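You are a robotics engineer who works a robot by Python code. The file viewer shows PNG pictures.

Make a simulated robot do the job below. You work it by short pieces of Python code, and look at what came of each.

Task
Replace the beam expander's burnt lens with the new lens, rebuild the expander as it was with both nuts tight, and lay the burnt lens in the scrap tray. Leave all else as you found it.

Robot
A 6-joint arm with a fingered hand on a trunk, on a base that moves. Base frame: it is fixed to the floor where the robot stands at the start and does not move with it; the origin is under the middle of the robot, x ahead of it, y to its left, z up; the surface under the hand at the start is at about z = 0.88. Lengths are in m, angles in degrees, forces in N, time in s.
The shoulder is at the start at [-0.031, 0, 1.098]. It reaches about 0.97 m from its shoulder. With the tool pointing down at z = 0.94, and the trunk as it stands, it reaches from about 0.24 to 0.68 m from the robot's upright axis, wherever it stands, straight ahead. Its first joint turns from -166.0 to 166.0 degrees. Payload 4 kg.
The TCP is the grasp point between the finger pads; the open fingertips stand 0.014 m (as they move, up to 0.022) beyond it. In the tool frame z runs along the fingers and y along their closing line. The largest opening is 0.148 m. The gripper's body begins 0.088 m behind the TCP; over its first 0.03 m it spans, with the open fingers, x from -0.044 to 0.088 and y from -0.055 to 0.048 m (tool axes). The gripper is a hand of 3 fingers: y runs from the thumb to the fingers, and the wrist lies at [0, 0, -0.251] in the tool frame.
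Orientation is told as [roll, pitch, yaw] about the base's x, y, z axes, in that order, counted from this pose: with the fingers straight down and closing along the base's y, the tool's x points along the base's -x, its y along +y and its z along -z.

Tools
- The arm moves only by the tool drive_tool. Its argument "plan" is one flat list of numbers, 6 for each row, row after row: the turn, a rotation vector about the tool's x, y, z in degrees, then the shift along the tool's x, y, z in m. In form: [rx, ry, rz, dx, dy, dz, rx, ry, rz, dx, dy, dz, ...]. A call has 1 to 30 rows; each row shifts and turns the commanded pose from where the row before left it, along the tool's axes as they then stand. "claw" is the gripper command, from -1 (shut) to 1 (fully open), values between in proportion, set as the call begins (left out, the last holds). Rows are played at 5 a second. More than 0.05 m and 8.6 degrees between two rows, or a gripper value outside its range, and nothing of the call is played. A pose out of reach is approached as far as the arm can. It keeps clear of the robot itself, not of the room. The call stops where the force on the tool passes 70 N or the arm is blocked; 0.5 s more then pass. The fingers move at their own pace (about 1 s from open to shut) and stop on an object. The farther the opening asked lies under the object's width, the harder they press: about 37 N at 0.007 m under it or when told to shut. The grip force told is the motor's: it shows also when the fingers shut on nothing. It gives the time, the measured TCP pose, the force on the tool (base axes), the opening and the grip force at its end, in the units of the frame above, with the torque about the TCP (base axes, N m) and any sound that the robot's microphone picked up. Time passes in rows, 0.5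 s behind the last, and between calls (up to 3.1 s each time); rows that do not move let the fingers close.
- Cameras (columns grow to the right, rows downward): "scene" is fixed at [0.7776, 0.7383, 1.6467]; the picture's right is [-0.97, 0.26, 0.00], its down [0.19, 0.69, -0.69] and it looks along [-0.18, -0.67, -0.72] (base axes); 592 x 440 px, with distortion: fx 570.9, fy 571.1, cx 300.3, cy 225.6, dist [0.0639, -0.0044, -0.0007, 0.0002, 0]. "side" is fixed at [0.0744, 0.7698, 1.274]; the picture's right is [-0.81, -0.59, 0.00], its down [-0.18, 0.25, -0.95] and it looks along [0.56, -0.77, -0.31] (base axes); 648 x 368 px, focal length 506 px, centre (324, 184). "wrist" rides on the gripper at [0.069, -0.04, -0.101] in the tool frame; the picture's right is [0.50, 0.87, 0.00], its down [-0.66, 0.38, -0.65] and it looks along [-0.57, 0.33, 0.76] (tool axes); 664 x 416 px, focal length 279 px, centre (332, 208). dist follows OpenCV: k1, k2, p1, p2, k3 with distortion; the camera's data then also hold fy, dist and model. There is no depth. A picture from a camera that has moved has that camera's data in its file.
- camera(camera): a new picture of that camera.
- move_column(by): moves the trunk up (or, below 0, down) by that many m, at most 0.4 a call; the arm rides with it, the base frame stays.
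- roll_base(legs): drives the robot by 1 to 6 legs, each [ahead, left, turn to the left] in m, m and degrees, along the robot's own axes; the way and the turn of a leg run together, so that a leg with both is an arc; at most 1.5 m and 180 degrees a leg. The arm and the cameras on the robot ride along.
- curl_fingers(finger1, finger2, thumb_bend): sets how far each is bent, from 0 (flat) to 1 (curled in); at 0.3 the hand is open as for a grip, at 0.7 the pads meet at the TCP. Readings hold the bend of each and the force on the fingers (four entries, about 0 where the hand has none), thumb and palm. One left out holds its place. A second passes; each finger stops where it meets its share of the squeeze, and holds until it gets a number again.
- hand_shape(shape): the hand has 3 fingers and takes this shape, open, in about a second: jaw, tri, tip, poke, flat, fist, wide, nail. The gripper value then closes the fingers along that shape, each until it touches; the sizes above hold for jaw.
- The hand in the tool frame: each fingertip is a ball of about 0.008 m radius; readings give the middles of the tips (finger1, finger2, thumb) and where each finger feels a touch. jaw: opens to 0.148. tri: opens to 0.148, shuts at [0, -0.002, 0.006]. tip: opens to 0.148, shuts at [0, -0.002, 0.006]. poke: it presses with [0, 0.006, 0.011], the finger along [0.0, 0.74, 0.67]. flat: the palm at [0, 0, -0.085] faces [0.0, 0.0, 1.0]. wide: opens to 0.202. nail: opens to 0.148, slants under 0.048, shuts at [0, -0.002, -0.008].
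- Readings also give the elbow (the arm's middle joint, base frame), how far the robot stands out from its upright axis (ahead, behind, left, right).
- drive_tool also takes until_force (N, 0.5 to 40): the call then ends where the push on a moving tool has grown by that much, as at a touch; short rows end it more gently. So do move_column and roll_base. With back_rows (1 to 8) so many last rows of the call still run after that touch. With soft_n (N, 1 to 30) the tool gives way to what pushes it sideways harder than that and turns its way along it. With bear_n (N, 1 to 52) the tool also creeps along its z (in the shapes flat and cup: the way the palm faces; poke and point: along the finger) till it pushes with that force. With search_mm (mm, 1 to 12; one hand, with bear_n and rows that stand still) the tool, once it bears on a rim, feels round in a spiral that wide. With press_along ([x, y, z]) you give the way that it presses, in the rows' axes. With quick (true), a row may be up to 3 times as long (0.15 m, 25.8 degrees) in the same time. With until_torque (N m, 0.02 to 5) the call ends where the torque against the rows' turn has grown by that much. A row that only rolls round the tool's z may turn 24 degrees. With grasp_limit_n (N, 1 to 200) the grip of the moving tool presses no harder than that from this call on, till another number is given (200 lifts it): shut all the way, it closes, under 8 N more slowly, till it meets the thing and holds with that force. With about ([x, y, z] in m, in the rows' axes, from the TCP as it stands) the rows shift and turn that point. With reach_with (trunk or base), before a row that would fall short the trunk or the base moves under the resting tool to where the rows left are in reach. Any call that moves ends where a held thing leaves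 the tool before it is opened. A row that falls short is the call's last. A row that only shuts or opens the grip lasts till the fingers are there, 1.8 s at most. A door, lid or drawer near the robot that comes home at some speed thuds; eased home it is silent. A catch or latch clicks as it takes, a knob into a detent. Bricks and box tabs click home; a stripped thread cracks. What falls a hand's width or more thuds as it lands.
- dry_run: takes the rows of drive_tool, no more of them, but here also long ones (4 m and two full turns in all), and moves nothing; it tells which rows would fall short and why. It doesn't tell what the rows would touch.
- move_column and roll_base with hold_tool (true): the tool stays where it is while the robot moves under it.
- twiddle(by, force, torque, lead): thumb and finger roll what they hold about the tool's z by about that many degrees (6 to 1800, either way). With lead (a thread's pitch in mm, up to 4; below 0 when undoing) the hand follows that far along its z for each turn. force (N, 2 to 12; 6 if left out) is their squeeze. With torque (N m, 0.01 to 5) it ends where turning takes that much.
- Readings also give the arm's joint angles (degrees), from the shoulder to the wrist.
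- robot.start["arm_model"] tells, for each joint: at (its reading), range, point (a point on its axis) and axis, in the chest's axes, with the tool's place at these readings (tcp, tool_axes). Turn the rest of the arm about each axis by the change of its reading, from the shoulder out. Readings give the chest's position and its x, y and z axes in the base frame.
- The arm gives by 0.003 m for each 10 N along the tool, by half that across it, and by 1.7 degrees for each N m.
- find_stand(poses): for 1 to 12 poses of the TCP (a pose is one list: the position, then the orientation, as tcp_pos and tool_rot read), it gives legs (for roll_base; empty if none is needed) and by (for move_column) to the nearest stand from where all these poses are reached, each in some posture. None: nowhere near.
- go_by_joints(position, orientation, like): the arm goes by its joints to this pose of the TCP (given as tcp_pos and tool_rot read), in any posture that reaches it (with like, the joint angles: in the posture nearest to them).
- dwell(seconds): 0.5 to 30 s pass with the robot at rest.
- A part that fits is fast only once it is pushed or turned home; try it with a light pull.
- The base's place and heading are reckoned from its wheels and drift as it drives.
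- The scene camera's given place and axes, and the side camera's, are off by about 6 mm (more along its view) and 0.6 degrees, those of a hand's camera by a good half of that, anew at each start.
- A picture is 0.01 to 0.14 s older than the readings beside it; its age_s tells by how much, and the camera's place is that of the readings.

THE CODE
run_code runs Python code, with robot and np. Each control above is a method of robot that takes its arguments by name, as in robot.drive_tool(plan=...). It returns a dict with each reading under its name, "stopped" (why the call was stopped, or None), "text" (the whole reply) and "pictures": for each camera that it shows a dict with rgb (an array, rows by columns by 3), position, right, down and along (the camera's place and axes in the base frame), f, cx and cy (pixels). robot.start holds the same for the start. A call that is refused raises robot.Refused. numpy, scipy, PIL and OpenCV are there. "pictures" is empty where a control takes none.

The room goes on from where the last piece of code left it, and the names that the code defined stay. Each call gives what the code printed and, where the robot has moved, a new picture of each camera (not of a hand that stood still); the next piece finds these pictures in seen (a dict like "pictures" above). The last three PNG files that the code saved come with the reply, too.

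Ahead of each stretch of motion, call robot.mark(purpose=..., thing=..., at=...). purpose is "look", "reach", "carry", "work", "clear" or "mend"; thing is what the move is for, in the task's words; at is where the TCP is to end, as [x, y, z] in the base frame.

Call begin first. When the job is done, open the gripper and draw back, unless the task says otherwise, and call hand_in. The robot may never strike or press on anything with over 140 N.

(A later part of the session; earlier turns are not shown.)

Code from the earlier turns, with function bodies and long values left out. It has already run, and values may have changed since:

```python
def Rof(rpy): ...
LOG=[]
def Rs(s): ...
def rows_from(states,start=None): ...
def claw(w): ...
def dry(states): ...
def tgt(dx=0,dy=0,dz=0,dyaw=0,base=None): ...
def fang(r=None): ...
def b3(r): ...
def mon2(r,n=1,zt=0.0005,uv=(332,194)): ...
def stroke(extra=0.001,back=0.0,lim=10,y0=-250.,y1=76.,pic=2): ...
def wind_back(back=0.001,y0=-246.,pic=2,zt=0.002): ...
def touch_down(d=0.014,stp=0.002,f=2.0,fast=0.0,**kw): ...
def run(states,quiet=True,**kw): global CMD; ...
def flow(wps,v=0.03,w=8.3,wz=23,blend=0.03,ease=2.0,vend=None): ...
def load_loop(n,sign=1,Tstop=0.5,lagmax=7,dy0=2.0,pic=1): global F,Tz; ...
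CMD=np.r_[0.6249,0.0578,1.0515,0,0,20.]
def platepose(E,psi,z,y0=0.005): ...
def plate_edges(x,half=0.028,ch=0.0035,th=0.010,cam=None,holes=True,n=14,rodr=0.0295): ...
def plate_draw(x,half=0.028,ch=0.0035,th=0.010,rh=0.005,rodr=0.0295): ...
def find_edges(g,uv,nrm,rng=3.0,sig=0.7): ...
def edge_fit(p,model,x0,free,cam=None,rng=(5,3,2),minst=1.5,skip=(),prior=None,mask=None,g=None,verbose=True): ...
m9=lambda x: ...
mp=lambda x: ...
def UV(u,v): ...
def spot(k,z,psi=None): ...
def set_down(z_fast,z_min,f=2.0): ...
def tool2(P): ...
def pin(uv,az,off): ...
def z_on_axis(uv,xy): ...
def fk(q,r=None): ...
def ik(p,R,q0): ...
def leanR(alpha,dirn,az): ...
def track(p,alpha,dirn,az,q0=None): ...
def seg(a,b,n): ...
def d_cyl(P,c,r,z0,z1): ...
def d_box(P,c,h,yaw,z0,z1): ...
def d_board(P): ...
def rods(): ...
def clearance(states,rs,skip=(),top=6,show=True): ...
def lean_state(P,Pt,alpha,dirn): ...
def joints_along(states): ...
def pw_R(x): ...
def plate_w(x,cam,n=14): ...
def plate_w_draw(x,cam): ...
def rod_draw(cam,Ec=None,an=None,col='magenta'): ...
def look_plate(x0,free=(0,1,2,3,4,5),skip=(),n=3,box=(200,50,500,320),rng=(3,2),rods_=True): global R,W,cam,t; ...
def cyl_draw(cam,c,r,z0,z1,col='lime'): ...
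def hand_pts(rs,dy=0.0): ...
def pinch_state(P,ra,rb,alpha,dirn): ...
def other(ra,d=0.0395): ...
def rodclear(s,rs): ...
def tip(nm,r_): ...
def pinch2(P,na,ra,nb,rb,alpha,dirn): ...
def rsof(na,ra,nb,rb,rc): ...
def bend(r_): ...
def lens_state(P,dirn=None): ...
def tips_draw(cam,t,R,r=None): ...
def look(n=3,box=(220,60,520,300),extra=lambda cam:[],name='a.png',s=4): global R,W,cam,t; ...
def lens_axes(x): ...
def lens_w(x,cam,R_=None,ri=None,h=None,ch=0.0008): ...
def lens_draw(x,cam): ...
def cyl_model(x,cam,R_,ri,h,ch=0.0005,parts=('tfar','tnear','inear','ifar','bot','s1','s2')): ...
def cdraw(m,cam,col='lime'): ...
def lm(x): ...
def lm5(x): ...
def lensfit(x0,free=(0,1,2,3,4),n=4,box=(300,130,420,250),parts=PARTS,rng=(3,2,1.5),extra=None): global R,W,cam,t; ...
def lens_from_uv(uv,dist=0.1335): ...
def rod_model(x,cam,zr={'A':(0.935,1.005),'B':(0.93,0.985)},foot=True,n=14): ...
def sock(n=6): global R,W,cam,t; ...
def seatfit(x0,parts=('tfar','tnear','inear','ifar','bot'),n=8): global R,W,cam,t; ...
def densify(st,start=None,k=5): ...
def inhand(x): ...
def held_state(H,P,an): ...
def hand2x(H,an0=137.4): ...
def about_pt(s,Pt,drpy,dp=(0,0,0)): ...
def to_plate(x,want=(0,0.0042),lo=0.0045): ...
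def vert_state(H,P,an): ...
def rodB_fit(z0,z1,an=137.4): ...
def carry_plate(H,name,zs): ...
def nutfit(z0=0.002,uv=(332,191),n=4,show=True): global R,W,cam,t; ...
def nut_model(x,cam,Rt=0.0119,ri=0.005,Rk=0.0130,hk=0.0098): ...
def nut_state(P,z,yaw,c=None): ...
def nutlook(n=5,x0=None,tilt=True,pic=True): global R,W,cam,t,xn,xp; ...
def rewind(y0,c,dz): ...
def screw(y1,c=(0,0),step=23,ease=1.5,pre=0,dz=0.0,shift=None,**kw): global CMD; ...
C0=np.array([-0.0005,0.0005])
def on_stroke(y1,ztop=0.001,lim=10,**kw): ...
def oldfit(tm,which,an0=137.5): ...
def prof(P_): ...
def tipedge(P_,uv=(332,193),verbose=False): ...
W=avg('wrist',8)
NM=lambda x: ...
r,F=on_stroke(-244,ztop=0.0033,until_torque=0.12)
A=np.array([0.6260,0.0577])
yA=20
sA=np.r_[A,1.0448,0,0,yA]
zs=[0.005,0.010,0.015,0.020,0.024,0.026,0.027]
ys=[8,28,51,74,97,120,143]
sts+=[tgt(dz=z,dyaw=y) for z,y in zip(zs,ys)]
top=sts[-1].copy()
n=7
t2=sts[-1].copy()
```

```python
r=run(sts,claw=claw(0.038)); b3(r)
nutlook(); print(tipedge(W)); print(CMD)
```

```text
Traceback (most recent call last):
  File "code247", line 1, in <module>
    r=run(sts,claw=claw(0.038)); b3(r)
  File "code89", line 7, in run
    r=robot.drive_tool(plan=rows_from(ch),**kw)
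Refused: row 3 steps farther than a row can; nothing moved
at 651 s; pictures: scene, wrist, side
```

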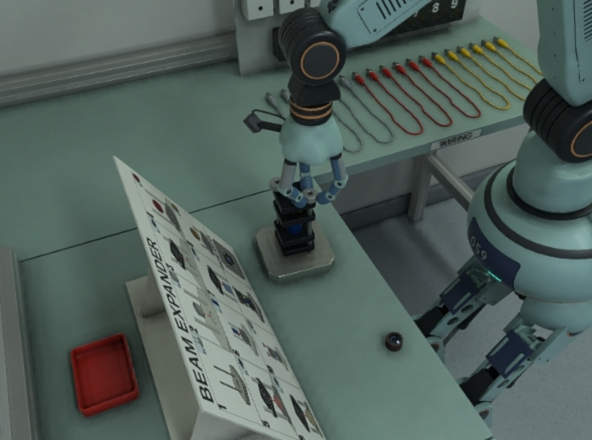

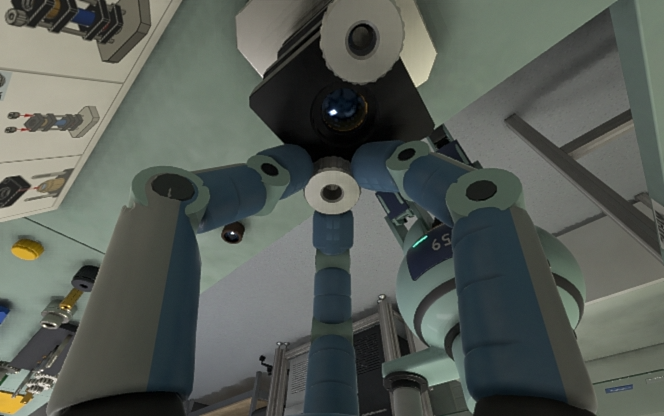

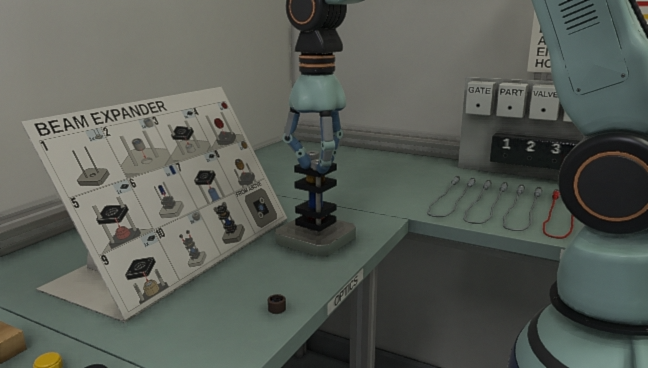

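```python
print(np.array(rows_from(sts)).reshape(-1,6)[:5])
```

```text
[[  0.      0.      0.      0.      0.     -0.002]
 [  0.      0.     -8.      0.      0.     -0.003]
 [  0.      0.    -20.      0.      0.     -0.005]
 [  0.      0.    -23.      0.      0.     -0.005]
 [  0.      0.    -23.      0.      0.     -0.005]]
at 651 s; pictures: none, as the robot has not moved
```

```python
sts=[tgt(dz=0.002)]
for k,y in enumerate([10,33,56,79,102,125,146]): sts.append(tgt(dz=0.002+0.0003*(k+1),dyaw=y))
b=sts[-1].copy()
# arc from B to A
path=[(0.0,1.053),(0.0,1.061),(0.03,1.067),(0.14,1.070),(0.31,1.071),(0.5,1.071),(0.69,1.071),(0.86,1.070),(0.97,1.067),(1,1.061),(1,1.055),(1,1.050),(1,1.0465),(1,1.0452),(1,1.0448)]
rem=yA-b[5]; w=np.array([1]*13+[0.8,0.4]); w=np.cumsum(w)/w.sum(); print(rem/14.2)
for (u,z),f in zip(path,w):
    s=b.copy(); s[:2]=b[:2]+(sA[:2]-b[:2])*u; s[2]=z; s[5]=b[5]+rem*f; sts.append(s)
r=run(sts,claw=claw(0.038)); b3(r)
nutlook(); print(tipedge(W)); print(CMD)
```

```text
8.302816901408452
t=655.7  pos=[0.6264 0.057  1.0436] yaw=20.0 F=[0.2 0.7 0.4] Ftool=[-0.4  0.6 -0.4] Tz=0.0 w=0.0384 gf=0.0 ff=[0.0, 0.0, 0.0] lag=[-1. -0. -0.] tipz=[5.5 5.7 5.4] J7=-116.1
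nut [0.6269 0.059  1.0414] tilt [0.1 0.6] in tool [-1.7  1.8  3.2] | plate [0.6044 0.0775 1.0273] 137.3 | nut-hole [1.1 1.1] top over plate 14.1
(np.float64(-3.74), np.float64(6.51), np.float64(9.31), np.float64(-10.25), np.float64(-13.06))
[ 0.6257  0.0571  1.0448  0.      0.     20.    ]
at 656 s; pictures: scene, wrist, side, a.png
```

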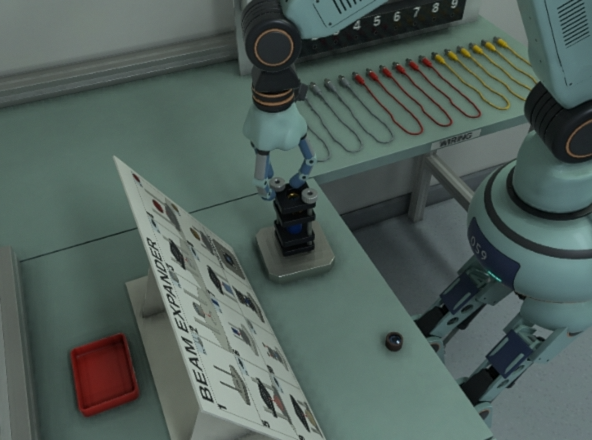

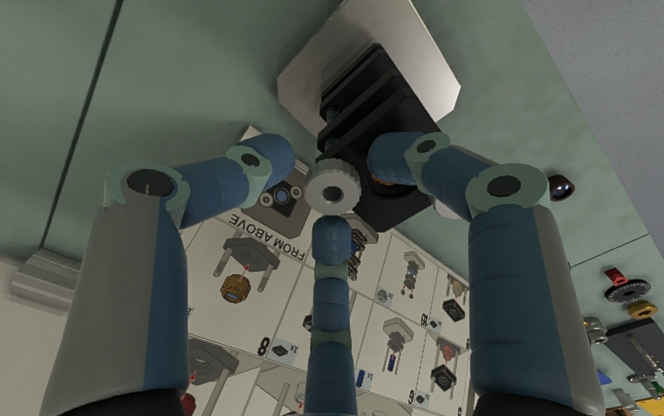

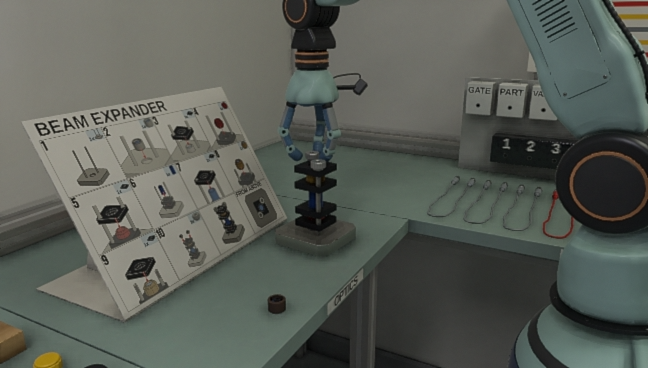

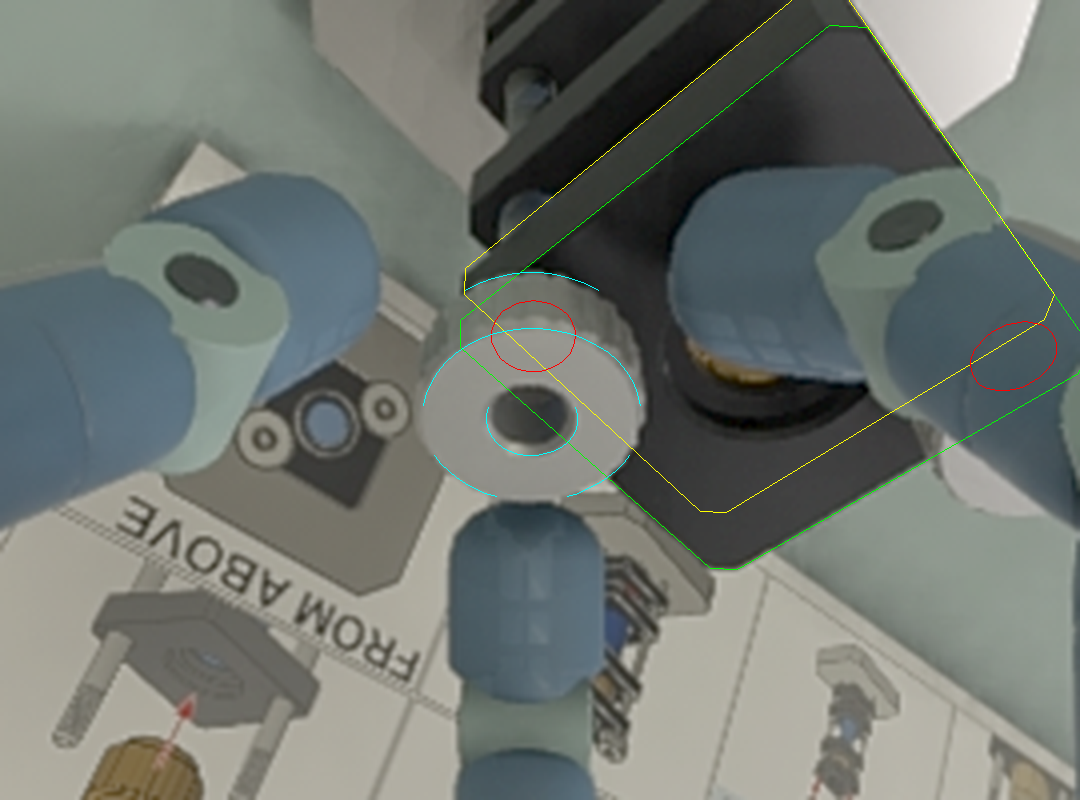

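```python
robot.mark(purpose="work",thing="nut on the far rod",at=[0.6265,0.058,1.0435])
r=screw(-128,c=C0,step=12,pre=2,shift=np.array([-0.0006,0.0009,0.0002]),dz=-0.0005,claw=claw(0.015),grasp_limit_n=14,until_torque=0.18); b3(r)
F,Tz,f,ph=mon2(r,3)
nutlook(); print(tipedge(W)); print(CMD)
```

```text
t=659.8  pos=[0.6271 0.0578 1.0432] yaw=-127.7 F=[ 2.4 -0.5 -1.9] Ftool=[1.1 2.2 1.9] Tz=0.13 w=0.0217 gf=14.6 ff=[11.4, 14.2, 11.9] lag=[-0. -2. -1.] tipz=[4.9 4.7 7. ] J7=32.3
t=659.8  yaw=-127.7 T=-0.13 F=[1.1 2.2 1.9] f=[11. 14. 12.] w=21.7 gf=14.6 lag=[-0. -2. -1.] r=[17.8 18.6 16.5] z=[4.9 4.7 7. ] c=[ 0.1 -0. ] nut=14.8(0.022) 13.6(0.041)
nut [0.6264 0.0565 1.0406] tilt [ 1.3 -1.3] in tool [-2.   1.1  3.3] | plate [0.6047 0.0773 1.027 ] 137.0 | nut-hole [ 0.4 -1.1] top over plate 13.6
(np.float64(-4.85), np.float64(6.28), np.float64(10.99), np.float64(-11.12), np.float64(-15.83))
[   0.6262    0.0595    1.0441    0.        0.     -128.    ]
at 660 s; pictures: scene, wrist, side, a.png
```

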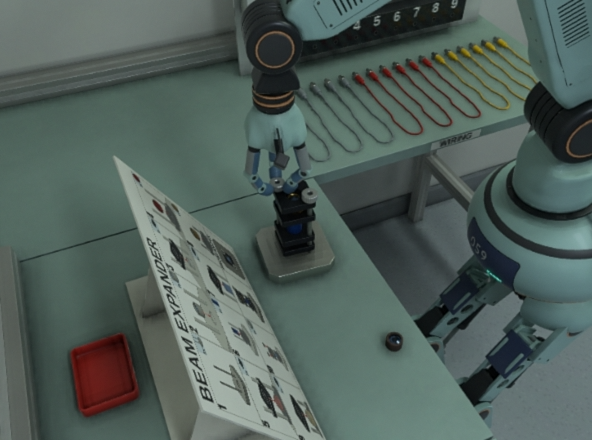

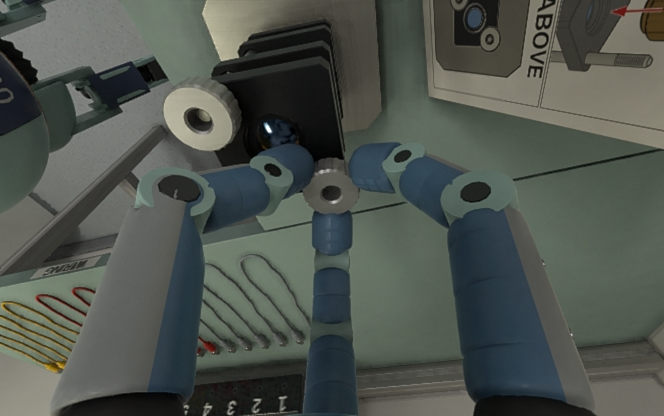

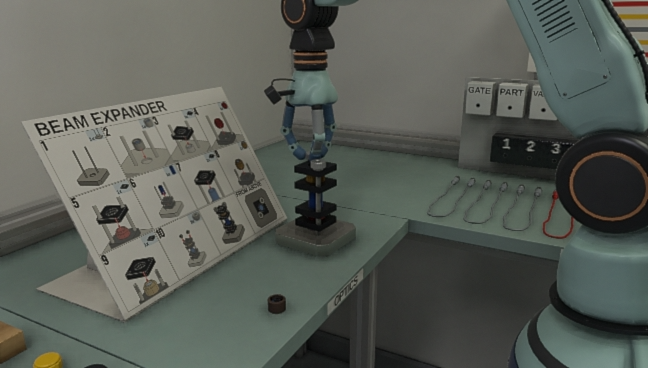

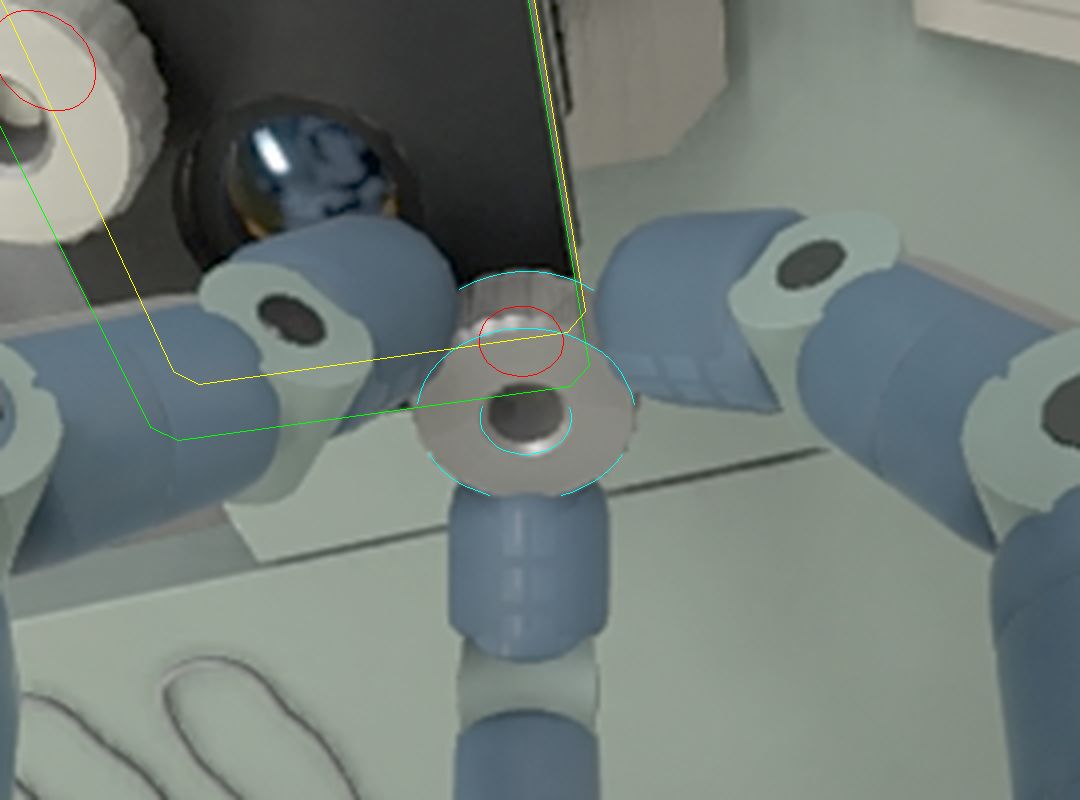

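```python
tallyA=1536
for e in LOG:
    try:
        if e['time']<330 and e['tcp_pos'][2]<1.06 and e['tcp_pos'][2]>1.03:
            Fm=Rof(e['tool_rot']).T@np.array(e['force'])
            print(e['time'],np.round(e['tcp_pos'],3),'yaw',e['tool_rot'][2],'Tz',e['torque'][2],'F',Fm.round(0),'gf',e['gripper_force'],'w',round(e['width']*1000),'lag',fang(e).round(0),'tz',(np.array(e['fingertips'])[:,2]*1000).round(0),(e['stopped'] or '')[:25])
    except Exception as ex: pass
```

```text
. -0.  0.] gf 37.0 w 22 lag [ 2.  4. -0.] tz [4. 5. 4.] 
141.5 [0.572 0.102 1.042] yaw 35.9 Tz -0.21 F [-2.  1.  3.] gf 37.4 w 22 lag [-0. -4. -0.] tz [5. 5. 4.] 
142.2 [0.572 0.102 1.042] yaw 37.5 Tz -0.18 F [-2.  2.  3.] gf 36.8 w 22 lag [-0. -4. -0.] tz [5. 5. 4.] 
142.8 [0.572 0.102 1.042] yaw 39.5 Tz -0.22 F [-0.  2.  3.] gf 37.3 w 22 lag [-0.  0.  0.] tz [5. 5. 5.] 
143.2 [0.572 0.102 1.041] yaw 41.5 Tz -0.25 F [-0. -1.  1.] gf 37.2 w 22 lag [-0.  2.  0.] tz [5. 6. 5.] 
143.6 [0.572 0.102 1.041] yaw 43.7 Tz -0.17 F [-1. -3. -0.] gf 37.4 w 22 lag [-0.  2.  0.] tz [5. 6. 5.] 
144.0 [0.572 0.102 1.041] yaw 45.7 Tz -0.19 F [-1. -2. -0.] gf 37.2 w 22 lag [-0.  2.  0.] tz [5. 6. 5.] 
144.7 [0.572 0.102 1.042] yaw 51.5 Tz -0.21 F [ 0. -0.  0.] gf 37.2 w 22 lag [-0.  2.  0.] tz [5. 6. 5.] 
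145.3 [0.572 0.102 1.042] yaw 57.8 Tz -0.2 F [ 0. -0.  1.] gf 36.6 w 22 lag [-0.  4.  0.] tz [5. 5. 5.] 
146.1 [0.572 0.102 1.042] yaw 63.9 Tz -0.17 F [-2.  1.  0.] gf 36.7 w 22 lag [-0.  0.  0.] tz [5. 5. 5.] 
146.8 [0.572 0.102 1.042] yaw 69.8 Tz -0.17 F [-3.  1. -0.] gf 36.7 w 22 lag [-0.  0.  0.] tz [5. 5. 5.] 
147.6 [0.572 0.102 1.042] yaw 76.0 Tz -0.15 F [-3.  1.  0.] gf 36.9 w 22 lag [-0.  0.  0.] tz [5. 5. 5.] 
149.5 [0.573 0.102 1.042] yaw 76.2 Tz -0.01 F [ 1.  1. -1.] gf 0.0 w 34 lag [ 1. -2.  0.] tz [7. 6. 6.] 
153.3 [0.572 0.1   1.044] yaw 109.4 Tz 0.01 F [ 1. -0.  1.] gf 0.0 w 35 lag [ 1.  3. -0.] tz [7. 6. 6.] 
154.3 [0.574 0.101 1.041] yaw 109.7 Tz 0.02 F [ 1. -1.  0.] gf 14.0 w 20 lag [1. 0. 1.] tz [6. 6. 6.] 
155.7 [0.574 0.101 1.041] yaw 125.5 Tz -0.12 F [ 4.  0. -0.] gf 20.3 w 19 lag [12.  8.  0.] tz [5. 5. 5.] 
156.8 [0.573 0.102 1.041] yaw 149.3 Tz -0.15 F [-0.  1.  0.] gf 20.0 w 19 lag [8. 6. 0.] tz [5. 5. 5.] 
158.3 [0.572 0.101 1.042] yaw -165.2 Tz -0.08 F [-1.  0. -0.] gf 19.8 w 19 lag [-10. -14.   0.] tz [5. 5. 5.] 
160.0 [0.572 0.101 1.042] yaw -95.3 Tz -0.09 F [-0. -0. -1.] gf 20.5 w 20 lag [6. 2. 0.] tz [5. 5. 5.] 
162.5 [0.573 0.101 1.045] yaw 76.3 Tz -0.05 F [-1. -2.  1.] gf 13.5 w 20 lag [-2. -2.  0.] tz [4. 5. 5.] 
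166.2 [0.572 0.101 1.044] yaw 110.0 Tz -0.02 F [-1. -0.  0.] gf 0.1 w 33 lag [ 1.  2. -1.] tz [6. 6. 6.] 
170.6 [0.573 0.101 1.044] yaw 76.1 Tz -0.03 F [-0.  1.  3.] gf 9.8 w 21 lag [2. 4. 1.] tz [6. 4. 5.] 
174.2 [0.573 0.102 1.043] yaw 110.2 Tz 0.03 F [ 1. -1. -2.] gf 0.1 w 36 lag [-1.  2. -1.] tz [5. 6. 5.] 
179.0 [0.575 0.102 1.046] yaw 76.3 Tz -0.04 F [-3. -5.  2.] gf 10.0 w 20 lag [-8. 10. -1.] tz [6. 5. 5.] 
180.9 [0.576 0.103 1.045] yaw 76.6 Tz 0.03 F [-0.  0.  0.] gf 0.0 w 35 lag [ 1. -0. -2.] tz [6. 7. 6.] 
184.5 [0.57  0.1   1.047] yaw 113.9 Tz 0.01 F [ 0. -0.  0.] gf 0.0 w 39 lag [-1.  2. -1.] tz [6. 6. 5.] 
185.0 [0.571 0.101 1.044] yaw 114.0 Tz -0.01 F [ 0.  0. -0.] gf 0.1 w 39 lag [-1.  2. -1.] tz [6. 6. 5.] 
189.2 [0.572 0.1   1.047] yaw 68.4 Tz -0.04 F [3. 0. 4.] gf 10.1 w 22 lag [ 0. -2.  2.] tz [6. 5. 5.] 
192.9 [0.572 0.1   1.047] yaw 113.8 Tz 0.01 F [0. 1. 0.] gf 0.0 w 35 lag [-1. -1.  0.] tz [6. 7. 6.] 
197.0 [0.572 0.101 1.048] yaw 68.2 Tz 0.01 F [-0. -0.  0.] gf 7.0 w 21 lag [2. 1. 0.] tz [6. 6. 6.] 
210.3 [0.618 0.065 1.058] yaw 109.9 Tz -0.01 F [-1. -0. -1.] gf 0.1 w 41 lag [-2.  1.  1.] tz [7. 5. 6.] 
211.5 [0.62  0.066 1.043] yaw 110.0 Tz -0.01 F [-1.  0. -0.] gf 0.1 w 41 lag [-2.  1.  1.] tz [7. 5. 6.] 
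213.3 [0.621 0.066 1.043] yaw 110.0 Tz 0.0 F [-1.  0. -1.] gf 10.6 w 24 lag [-1.  2. -1.] tz [4. 5. 5.] 
214.6 [0.621 0.066 1.043] yaw 125.8 Tz -0.13 F [-1.  4. -0.] gf 14.7 w 24 lag [ 6.  5. -1.] tz [5. 5. 5.] 
215.9 [0.622 0.065 1.043] yaw 149.8 Tz -0.28 F [-1. -2. -0.] gf 15.2 w 24 lag [ 1. 13.  0.] tz [5. 5. 5.] 
217.7 [0.621 0.067 1.045] yaw 150.1 Tz -0.02 F [-1. -0.  0.] gf 0.0 w 32 lag [-2.  1.  1.] tz [6. 5. 6.] 
219.4 [0.622 0.066 1.042] yaw 150.1 Tz -0.06 F [ 1. -1.  0.] gf 37.5 w 20 lag [ 3. -4.  0.] tz [6. 6. 6.] 
220.0 [0.622 0.066 1.042] yaw 150.1 Tz -0.03 F [ 2. -1.  0.] gf 36.4 w 20 lag [ 3. -4.  0.] tz [6. 6. 6.] 
220.5 [0.622 0.066 1.042] yaw 151.9 Tz -0.12 F [ 3. -1. -0.] gf 37.1 w 20 lag [3. 2. 0.] tz [6. 6. 6.] 
220.9 [0.622 0.065 1.042] yaw 153.8 Tz -0.07 F [ 3. -0.  0.] gf 37.3 w 20 lag [6. 2. 0.] tz [6. 6. 6.] 
221.4 [0.622 0.065 1.042] yaw 156.0 Tz -0.08 F [ 0. -0. -1.] gf 37.2 w 20 lag [9. 5. 0.] tz [5. 6. 6.] 
222.0 [0.622 0.065 1.042] yaw 156.9 Tz -0.12 F [-1.  0.  1.] gf 37.1 w 20 lag [9. 5. 0.] tz [5. 6. 6.] 
222.5 [0.622 0.066 1.042] yaw 157.7 Tz -0.07 F [-0. -0.  1.] gf 36.9 w 20 lag [10.  5.  0.] tz [5. 6. 6.] 
222.8 [0.622 0.065 1.042] yaw 158.5 Tz -0.07 F [-2. -2. -0.] gf 37.1 w 20 lag [8. 1. 0.] tz [5. 5. 6.] 
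223.2 [0.622 0.066 1.042] yaw 160.8 Tz -0.1 F [-1.  1.  0.] gf 36.7 w 20 lag [10.  5.  0.] tz [5. 6. 6.] 
223.9 [0.622 0.066 1.042] yaw 161.7 Tz -0.2 F [-0. -1.  0.] gf 36.8 w 20 lag [10.  5.  0.] tz [5. 6. 6.] 
224.6 [0.622 0.066 1.042] yaw 162.8 Tz -0.23 F [-1.  0. -0.] gf 36.5 w 20 lag [11.  3.  0.] tz [6. 6. 6.] 
225.9 [0.623 0.066 1.05 ] yaw 164.1 Tz 0.08 F [  3.  -0. -17.] gf 0.1 w 74 lag [-49. -85. -11.] tz [ 4. -0. -0.] stopped in row 1: the hel
228.3 [0.625 0.064 1.048] yaw 164.3 Tz 0.02 F [-0. -0.  0.] gf 0.1 w 36 lag [-1. -0.  1.] tz [6. 6. 6.] 
230.4 [0.622 0.056 1.036] yaw 109.6 Tz 0.03 F [-0.  0.  0.] gf 0.0 w 35 lag [-1.  3.  1.] tz [6. 7. 6.] 
231.3 [0.623 0.057 1.042] yaw 109.7 Tz 0.02 F [-1.  0.  0.] gf 0.1 w 35 lag [-1.  2.  1.] tz [6. 7. 6.] 
232.5 [0.623 0.055 1.041] yaw 109.7 Tz 0.02 F [ 1. -1.  0.] gf 10.9 w 20 lag [-0.  2.  1.] tz [6. 6. 6.] 
234.7 [0.622 0.055 1.041] yaw 125.6 Tz -0.02 F [ 2. -1.  2.] gf 14.3 w 20 lag [-0.  3.  1.] tz [6. 6. 6.] 
235.9 [0.622 0.055 1.042] yaw 145.9 Tz -0.05 F [ 2. -2.  2.] gf 15.2 w 20 lag [-0.  3.  1.] tz [6. 6. 6.] 
239.0 [0.624 0.056 1.044] yaw 58.0 Tz -0.01 F [ 2. -3.  3.] gf 10.6 w 19 lag [-0. -0.  1.] tz [6. 6. 6.] 
240.5 [0.623 0.056 1.044] yaw 57.5 Tz 0.04 F [-0. -0. -1.] gf 0.0 w 36 lag [-2. -0.  1.] tz [7. 6. 6.] 
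244.1 [0.623 0.056 1.044] yaw 106.5 Tz -0.01 F [ 1. -1. -0.] gf 0.1 w 36 lag [-2. -0.  1.] tz [7. 6. 6.] 
248.5 [0.624 0.055 1.045] yaw 57.8 Tz 0.0 F [ 4. -0.  3.] gf 9.8 w 21 lag [-0.  1. -1.] tz [5. 6. 6.] 
252.3 [0.624 0.056 1.045] yaw 106.6 Tz -0.02 F [ 1.  0. -0.] gf 0.1 w 36 lag [-1. -0. -1.] tz [6. 6. 6.] 
256.6 [0.624 0.055 1.047] yaw 58.1 Tz -0.06 F [-1. -2.  1.] gf 9.6 w 21 lag [-2. -1. -1.] tz [6. 4. 6.] 
259.9 [0.624 0.056 1.048] yaw 106.4 Tz 0.03 F [ 0. -0. -0.] gf 0.0 w 35 lag [0. 1. 1.] tz [6. 6. 6.] 
264.3 [0.624 0.056 1.048] yaw 58.0 Tz -0.02 F [-2.  1.  3.] gf 9.9 w 22 lag [ 0. -1. -0.] tz [6. 6. 5.] 
267.6 [0.624 0.055 1.049] yaw 106.6 Tz -0.02 F [-0.  0.  1.] gf 0.2 w 37 lag [-1.  3. -0.] tz [7. 6. 6.] 
272.2 [0.622 0.055 1.051] yaw 57.9 Tz 0.03 F [ 1. -0.  1.] gf 10.2 w 25 lag [-4. -1.  1.] tz [5. 5. 5.] 
275.5 [0.624 0.055 1.05 ] yaw 106.3 Tz 0.02 F [1. 1. 1.] gf 0.1 w 35 lag [-3.  0.  1.] tz [6. 6. 7.] 
279.9 [0.631 0.057 1.059] yaw 27.9 Tz -0.06 F [-12.  -2.  -8.] gf 0.0 w 15 lag [50.  7. -4.] tz [-1.  6.  6.] stopped in row 17: the he
283.5 [0.628 0.056 1.058] yaw 28.2 Tz 0.0 F [-0. -1. -0.] gf 0.0 w 43 lag [ 2. -1. -1.] tz [6. 6. 6.] 
284.2 [0.625 0.057 1.051] yaw 19.7 Tz 0.0 F [-1.  0. -0.] gf 0.0 w 43 lag [ 1. -1. -1.] tz [6. 6. 6.] 
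285.1 [0.625 0.058 1.046] yaw 11.9 Tz -0.02 F [0. 0. 0.] gf 0.1 w 43 lag [ 1. -1. -1.] tz [6. 6. 6.] 
286.2 [0.625 0.058 1.046] yaw 11.9 Tz -0.03 F [ 1. -1. -1.] gf 9.6 w 26 lag [ 0. -2. -1.] tz [5. 4. 5.] 
287.3 [0.626 0.058 1.046] yaw 51.9 Tz 0.01 F [-1.  0.  4.] gf 9.1 w 26 lag [0. 2. 0.] tz [5. 5. 5.] 
290.8 [0.626 0.058 1.046] yaw 159.6 Tz 0.02 F [ 0.  0. -0.] gf 0.0 w 35 lag [-0.  1.  2.] tz [6. 6. 6.] 
294.8 [0.626 0.057 1.047] yaw 50.0 Tz 0.0 F [-0.  1. -1.] gf 9.2 w 23 lag [-1. -2.  1.] tz [7. 7. 5.] 
295.6 [0.624 0.059 1.057] yaw 49.7 Tz -0.01 F [-0.  0.  0.] gf 9.0 w 23 lag [-2. -2.  1.] tz [5. 5. 5.] 
309.0 [0.603 0.075 1.057] yaw -42.8 Tz 0.03 F [ 0. -1.  2.] gf 7.7 w 64 lag [-1. -1.  0.] tz [6. 6. 6.] 
324.9 [0.603 0.074 1.056] yaw -42.6 Tz 0.0 F [-0.  0.  2.] gf 9.2 w 64 lag [-1. -1.  0.] tz [6. 5. 5.]
at 660 s; pictures: none, as the robot has not moved
```

```python
def plog(t0,t1):
    for e in LOG:
        try:
            if t0<=e['time']<t1 and 1.03<e['tcp_pos'][2]<1.06:
                Fm=Rof(e['tool_rot']).T@np.array(e['force'])
                print(e['time'],'z%.1f'%((e['tcp_pos'][2]-1)*1000),'y',e['tool_rot'][2],'T',e['torque'][2],'F',*Fm.round(0).astype(int),'g',round(e['gripper_force']),'w',round(e['width']*1000),'lag',*fang(e).round(0).astype(int),'tz',*(np.array(e['fingertips'])[:,2]*1000).round(0).astype(int),(e['stopped'] or '')[17:30])
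        except Exception as ex: pass
plog(0,142)
```

```text
7.8 z42.6 y 110.0 T -0.02 F -1 0 -2 g 0 w 42 lag 0 1 -1 tz 6 6 6 
9.1 z42.5 y 110.0 T 0.02 F 1 1 0 g 8 w 22 lag -1 -2 -1 tz 6 6 6 
9.7 z41.1 y 110.0 T -0.02 F -1 1 0 g 25 w 23 lag 0 3 2 tz 5 5 6 
10.4 z41.1 y 112.4 T -0.05 F -2 2 0 g 25 w 23 lag 4 4 2 tz 4 6 6 
11.2 z41.0 y 114.8 T -0.09 F -2 3 0 g 25 w 23 lag 4 7 -3 tz 4 6 5 
11.9 z41.1 y 117.0 T -0.17 F -1 3 0 g 25 w 23 lag 9 -1 -3 tz 5 6 5 
12.6 z41.2 y 119.6 T -0.2 F 1 2 0 g 25 w 23 lag 9 0 -3 tz 5 6 5 
13.2 z41.2 y 123.6 T -0.13 F -3 3 -1 g 25 w 23 lag 10 5 -3 tz 5 6 5 
13.9 z41.1 y 127.5 T -0.26 F -3 3 -1 g 25 w 23 lag 10 5 -3 tz 5 5 5 
14.7 z40.8 y 131.4 T -0.34 F -3 3 1 g 25 w 23 lag 10 7 0 tz 4 4 4 
15.6 z40.8 y 135.1 T -0.41 F -3 3 1 g 25 w 23 lag 10 7 0 tz 4 4 4 
16.5 z40.7 y 139.6 T -0.37 F -8 4 0 g 25 w 23 lag 9 5 0 tz 6 5 4 
17.6 z50.2 y 143.6 T 0.04 F 4 3 -17 g 13 w 0 lag -43 -132 3 tz 6 0 0  the held thi
18.5 z50.6 y 143.6 T 0.01 F 0 -2 -2 g 25 w 0 lag -90 -125 -180 tz 2 -4 -1 
19.9 z59.5 y 143.6 T 0.02 F 1 0 0 g 0 w 42 lag 0 1 1 tz 5 6 5 
21.3 z43.6 y 143.6 T -0.01 F 0 0 -1 g 0 w 42 lag 0 -1 1 tz 5 6 5 
22.8 z43.6 y 143.6 T 0.03 F 0 -1 0 g 6 w 23 lag -1 -1 1 tz 6 5 6 
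24.7 z43.2 y 164.5 T -0.14 F -1 0 0 g 8 w 24 lag 8 8 -1 tz 6 4 5  the torque g
26.2 z43.6 y 164.5 T -0.1 F 1 3 0 g 8 w 23 lag 8 -8 -1 tz 5 5 5 
27.5 z43.2 y 164.8 T -0.02 F 0 0 1 g 0 w 33 lag 0 0 0 tz 5 6 6 
28.3 z41.7 y 164.8 T 0.01 F 0 1 0 g 0 w 34 lag 0 -3 0 tz 5 6 6 
29.5 z41.2 y 164.8 T -0.02 F 0 -2 0 g 26 w 23 lag -2 -4 0 tz 4 5 6 
30.2 z40.5 y -173.3 T -0.18 F 4 -2 0 g 37 w 23 lag 16 18 0 tz 5 5 6 
31.4 z39.9 y -173.3 T -0.01 F 1 0 0 g 0 w 30 lag 12 15 -1 tz 5 5 5 
32.1 z39.9 y -173.2 T -0.03 F -1 1 1 g 10 w 24 lag 1 3 -2 tz 5 6 5 
33.4 z40.1 y -153.5 T -0.21 F 2 1 0 g 14 w 23 lag 14 13 1 tz 6 5 5 
34.1 z40.3 y -153.7 T -0.22 F 0 2 1 g 14 w 23 lag 11 14 1 tz 5 7 5 
34.8 z40.3 y -153.8 T -0.27 F 1 2 1 g 14 w 23 lag 10 10 1 tz 5 6 5 
35.5 z40.4 y -153.8 T -0.29 F -1 2 -1 g 14 w 23 lag 8 5 1 tz 5 4 5 
37.0 z40.0 y -149.9 T -0.47 F -2 1 3 g 37 w 24 lag 12 9 0 tz 4 5 3 
38.3 z40.1 y -146.5 T -0.57 F -2 1 3 g 37 w 24 lag 12 9 2 tz 4 5 4 
39.6 z43.1 y -141.5 T 0.07 F 5 -4 2 g 37 w 15 lag -125 -140 178 tz -16 -21 -12 
41.5 z43.6 y -141.2 T -0.01 F 2 -8 0 g 37 w 0 lag -124 -145 -180 tz -9 -15 -8  the held thi
44.7 z43.1 y -141.2 T 0.03 F 2 -6 3 g 37 w 0 lag -124 -145 -180 tz -9 -15 -8 
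47.9 z38.8 y -141.2 T -0.04 F 0 -7 5 g 37 w 0 lag -123 -145 -177 tz -8 -15 -8 
51.2 z38.2 y -141.1 T 0.0 F 0 -1 0 g 37 w 0 lag -77 -130 45 tz 5 -2 3 
58.8 z45.0 y -141.2 T -0.01 F 0 1 -1 g 0 w 36 lag 0 0 0 tz 6 6 6 
59.3 z42.3 y -141.2 T -0.03 F 1 0 -1 g 0 w 36 lag 0 0 0 tz 6 6 6 
66.2 z41.9 y -81.3 T -0.03 F 0 0 0 g 0 w 32 lag 11 -28 0 tz 5 3 6 
67.1 z43.5 y -81.3 T -0.03 F -1 0 0 g 0 w 36 lag 4 0 0 tz 6 5 6 
68.5 z43.4 y -81.3 T -0.01 F 0 0 0 g 7 w 21 lag 2 2 0 tz 6 6 6 
70.6 z43.1 y -60.5 T -0.21 F 1 -1 0 g 10 w 21 lag 9 7 0 tz 6 6 6  the torque g
71.8 z41.3 y -59.1 T -0.35 F 0 0 -3 g 37 w 22 lag 9 9 -1 tz 5 3 5 
73.2 z46.1 y -55.3 T 0.21 F -5 -5 -13 g 0 w 2 lag -81 -119 -180 tz 0 -7 -4  the held thi
78.4 z42.9 y -61.5 T 0.02 F 0 0 -1 g 0 w 39 lag -1 1 -1 tz 6 6 6 
79.0 z41.7 y -61.5 T -0.05 F 0 -1 -1 g 0 w 39 lag -1 1 -1 tz 6 6 6 
80.5 z41.7 y -61.5 T 0.02 F -3 1 0 g 14 w 21 lag 0 13 0 tz 6 7 6 
82.0 z41.6 y -51.0 T -0.23 F 1 0 -1 g 14 w 22 lag 7 18 0 tz 5 6 5 
83.7 z41.5 y -74.7 T 0.06 F -6 -1 1 g 14 w 23 lag -11 -4 0 tz 5 6 5 
85.2 z39.7 y -84.1 T 0.27 F -3 -2 0 g 14 w 23 lag -7 -3 0 tz 5 6 5 
86.5 z43.4 y -84.5 T -0.01 F 0 -1 0 g 0 w 34 lag -2 -1 0 tz 5 6 6 
87.9 z42.6 y -84.5 T 0.0 F 0 -1 1 g 20 w 20 lag 2 -6 -2 tz 6 4 6 
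89.1 z40.6 y -75.0 T -0.15 F 0 0 1 g 28 w 20 lag 8 9 -2 tz 5 6 6 
90.4 z40.7 y -68.1 T -0.25 F 1 -1 0 g 28 w 20 lag 10 12 -2 tz 5 5 6 
91.6 z40.8 y -62.4 T -0.34 F -4 -1 0 g 28 w 20 lag 8 12 -2 tz 6 5 6 
92.8 z42.8 y -61.8 T 0.0 F 0 0 0 g 0 w 34 lag 0 1 0 tz 6 6 6 
94.2 z42.7 y -61.9 T -0.04 F -3 -2 -1 g 16 w 20 lag 3 6 0 tz 6 5 6 
95.5 z41.6 y -76.3 T 0.1 F -2 -2 -1 g 16 w 20 lag -9 0 0 tz 5 6 6 
96.8 z41.6 y -85.8 T 0.37 F -2 -3 1 g 18 w 20 lag -11 -4 0 tz 5 6 6 
98.0 z42.1 y -89.8 T 0.49 F -1 -4 0 g 24 w 20 lag -11 -2 0 tz 5 6 5 
99.6 z44.0 y -95.5 T -0.01 F 8 -2 -7 g 29 w 0 lag 60 54 11 tz 4 7 6  the held thi
104.9 z43.9 y -95.3 T 0.14 F 8 3 -6 g 30 w 0 lag 105 66 -5 tz 0 6 5 
108.6 z32.1 y -95.3 T 0.14 F 10 4 -2 g 31 w 0 lag 105 66 -5 tz 0 6 5 
119.1 z46.0 y 23.7 T 0.0 F 0 0 0 g 0 w 36 lag 1 0 0 tz 6 6 6 
119.9 z43.2 y 24.2 T -0.01 F 0 0 0 g 0 w 36 lag 1 0 0 tz 6 6 6 
121.2 z42.9 y 24.2 T 0.03 F 1 -1 0 g 16 w 23 lag -1 1 0 tz 5 5 6 
122.3 z43.0 y 39.9 T -0.23 F 3 -3 0 g 16 w 23 lag 9 13 0 tz 5 5 6 
123.0 z42.6 y 39.9 T -0.25 F 2 -2 0 g 37 w 23 lag 10 13 0 tz 4 5 5 
123.3 z42.6 y 39.9 T -0.23 F 2 -3 0 g 37 w 23 lag 10 13 0 tz 4 5 5 
123.7 z42.6 y 39.8 T -0.29 F 2 -3 -1 g 37 w 23 lag 9 10 0 tz 4 5 5 
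124.1 z42.6 y 39.7 T -0.34 F 2 -3 0 g 37 w 23 lag 9 10 0 tz 4 5 5 
124.8 z42.6 y 39.4 T -0.43 F 2 -3 0 g 37 w 23 lag 9 6 0 tz 5 5 5 
125.5 z42.6 y 39.4 T -0.42 F 1 -3 0 g 37 w 23 lag 9 6 0 tz 5 5 5 
126.2 z42.7 y 39.3 T -0.47 F 1 -3 0 g 38 w 23 lag 9 6 0 tz 5 5 5 
127.5 z47.0 y 50.1 T -0.05 F -2 5 -11 g 37 w 0 lag -94 -124 -175 tz 2 -5 -3  the held thi
129.1 z55.8 y 50.0 T 0.01 F -1 0 0 g 37 w 0 lag -60 -111 0 tz 6 0 4  the held thi
130.6 z55.5 y 50.0 T 0.02 F 0 0 0 g 0 w 50 lag -1 2 1 tz 5 5 6 
132.3 z40.9 y 22.0 T -0.01 F 0 0 -1 g 0 w 50 lag -1 2 1 tz 5 5 6 
133.3 z42.9 y 22.0 T -0.03 F 1 -1 -1 g 14 w 21 lag 1 0 -1 tz 4 6 5 
133.8 z42.5 y 22.0 T -0.03 F -1 0 0 g 11 w 22 lag 1 0 -1 tz 4 6 5 
134.7 z40.6 y 22.0 T -0.06 F 0 -1 0 g 24 w 22 lag 1 -1 0 tz 4 6 4 
135.4 z40.6 y 22.0 T -0.01 F 0 0 0 g 26 w 22 lag 4 -2 0 tz 5 5 4 
136.1 z40.4 y 25.0 T -0.06 F 0 0 0 g 34 w 22 lag 2 2 0 tz 4 6 4 
136.8 z40.4 y 27.9 T -0.11 F -3 -1 0 g 37 w 22 lag 6 2 0 tz 4 6 4 
137.5 z40.1 y 30.1 T -0.07 F -4 0 1 g 37 w 22 lag 5 9 -1 tz 4 4 5 
137.8 z40.1 y 30.1 T -0.11 F -3 -3 0 g 37 w 22 lag 5 9 -1 tz 4 5 5 
138.4 z40.1 y 30.0 T -0.15 F -2 2 1 g 37 w 22 lag 5 4 -1 tz 4 5 5 
139.0 z40.2 y 29.9 T -0.13 F -3 -1 0 g 37 w 22 lag 4 4 -1 tz 5 5 5 
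139.5 z40.3 y 31.6 T -0.19 F -3 -2 -1 g 37 w 22 lag 2 4 -1 tz 4 5 6 
140.8 z40.3 y 33.8 T -0.18 F -1 0 0 g 37 w 22 lag 2 4 0 tz 4 5 4 
141.5 z41.5 y 35.9 T -0.21 F -2 1 3 g 37 w 22 lag 0 -4 0 tz 5 5 4
at 660 s; pictures: none, as the robot has not moved
```

```python
y0=CMD[5]
r=screw(-200,c=C0,step=6,pre=1,shift=np.array([0.0001,0.0002,0.0003]),dz=-0.0003,claw=claw(0.0125),grasp_limit_n=20,until_torque=0.17); b3(r)
F,Tz,f,ph=mon2(r,3); tallyA+=y0-CMD[5]; print(tallyA)
nutlook(); print(tipedge(W)); print(CMD)
```

```text
resynced [   0.626     0.0595    1.0444    0.        0.     -153.8   ]
t=662.3 stopped in row 7: the torque grew by the amount asked; the commanded pose is now the measured one pos=[0.626  0.0595 1.0444] yaw=-153.8 F=[-0.3  1.9 -0.3] Ftool=[ 0.6 -1.8  0.3] Tz=0.3 w=0.022 gf=19.8 ff=[18.0, 21.8, 16.7] lag=[-13.  -3.   1.] tipz=[4.6 5.  5. ] J7=58.2
t=662.3 stopped in row 7: the torque grew by the amount asked; the commanded pose is now the measured one yaw=-153.8 T=-0.30 F=[ 0.6 -1.8  0.3] f=[18. 22. 17.] w=22.0 gf=19.8 lag=[-13.  -3.   1.] r=[16.2 19.9 17.2] z=[4.6 5.  5. ] c=[-0.7  0.3] nut=10.6(0.007) 5.4(0.011)
1561.8
nut [0.6245 0.0571 1.0414] tilt [ 0.8 -0. ] in tool [-2.8  1.5  3.3] | plate [0.6035 0.0779 1.028 ] 137.3 | nut-hole [-0.2 -1.1] top over plate 13.4
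(np.float64(-3.6), np.float64(6.38), np.float64(9.1), np.float64(-9.98), np.float64(-12.7))
[   0.626     0.0595    1.0444    0.        0.     -153.8   ]
at 662 s; pictures: scene, wrist, side, a.png
```

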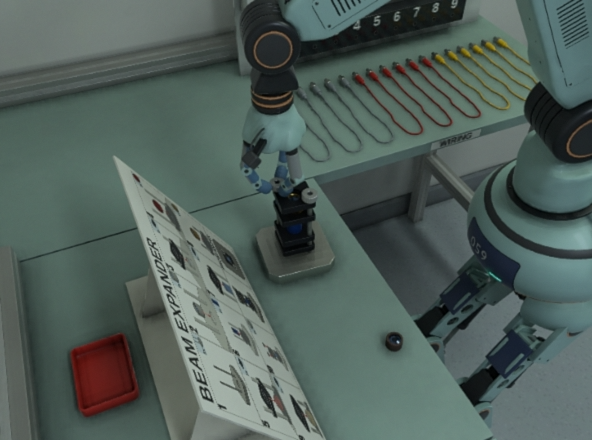

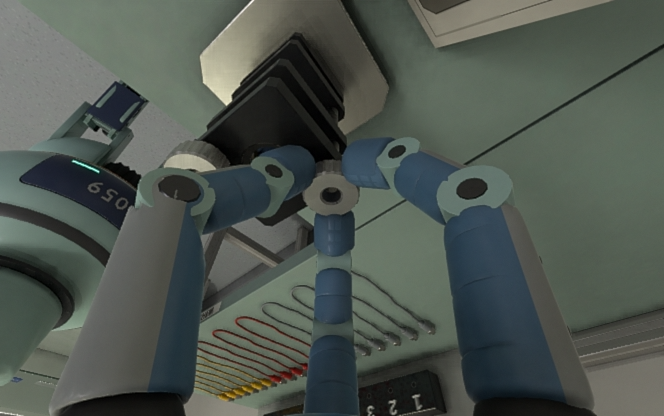

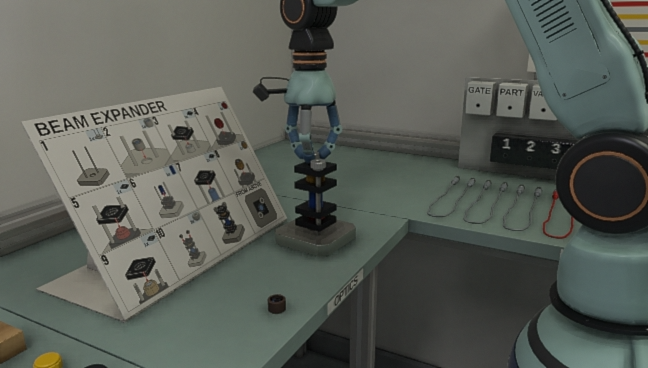

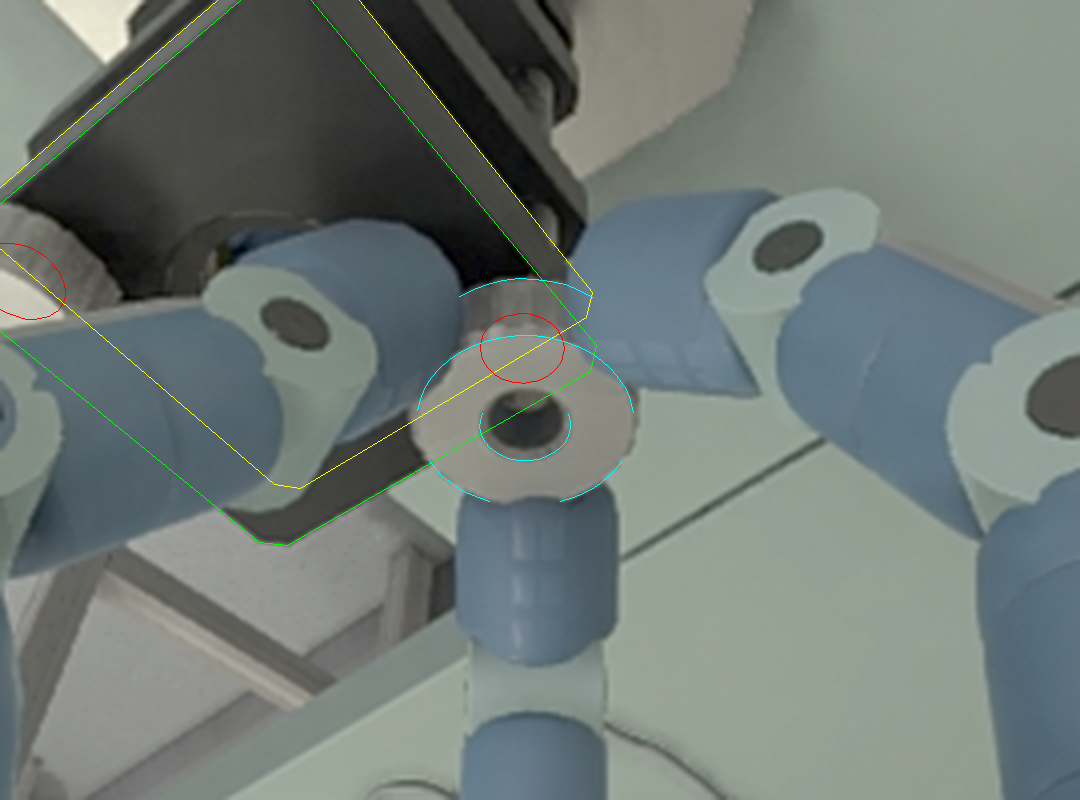

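```python
r=screw(-122,c=(-0.001,0.0005),step=14,dz=-0.0006,claw=claw(0.031)); b3(r)
nutlook(); print(tipedge(W)); print(CMD); F,Tz,f,ph=mon2(r,5)
```

```text
t=664.3  pos=[0.6262 0.0584 1.0428] yaw=-122.4 F=[ 0.1 -0.8  0.7] Ftool=[-0.6  0.5 -0.7] Tz=0.0 w=0.0319 gf=0.1 ff=[0.0, 0.0, 0.1] lag=[-1. -1.  1.] tipz=[6.6 6.  4.8] J7=27.0
nut [0.6258 0.0566 1.0408] tilt [ 1.1 -0.6] in tool [-2.8  1.6  2. ] | plate [0.6041 0.0775 1.0271] 137.5 | nut-hole [ 0.3 -1.2] top over plate 13.7
(np.float64(-3.78), np.float64(5.99), np.float64(11.0), np.float64(-9.77), np.float64(-14.78))
[   0.6254    0.0597    1.0438    0.        0.     -122.    ]
t=664.3  yaw=-122.4 T=-0.00 F=[-0.6  0.5 -0.7] f=[0. 0. 0.] w=31.9 gf=0.1 lag=[-1. -1.  1.] r=[23.1 22.6 22.6] z=[6.6 6.  4.8] c=[-1.6  0.8] nut=7.7(0.011) 8.7(0.017)
at 664 s; pictures: scene, wrist, side, a.png
```

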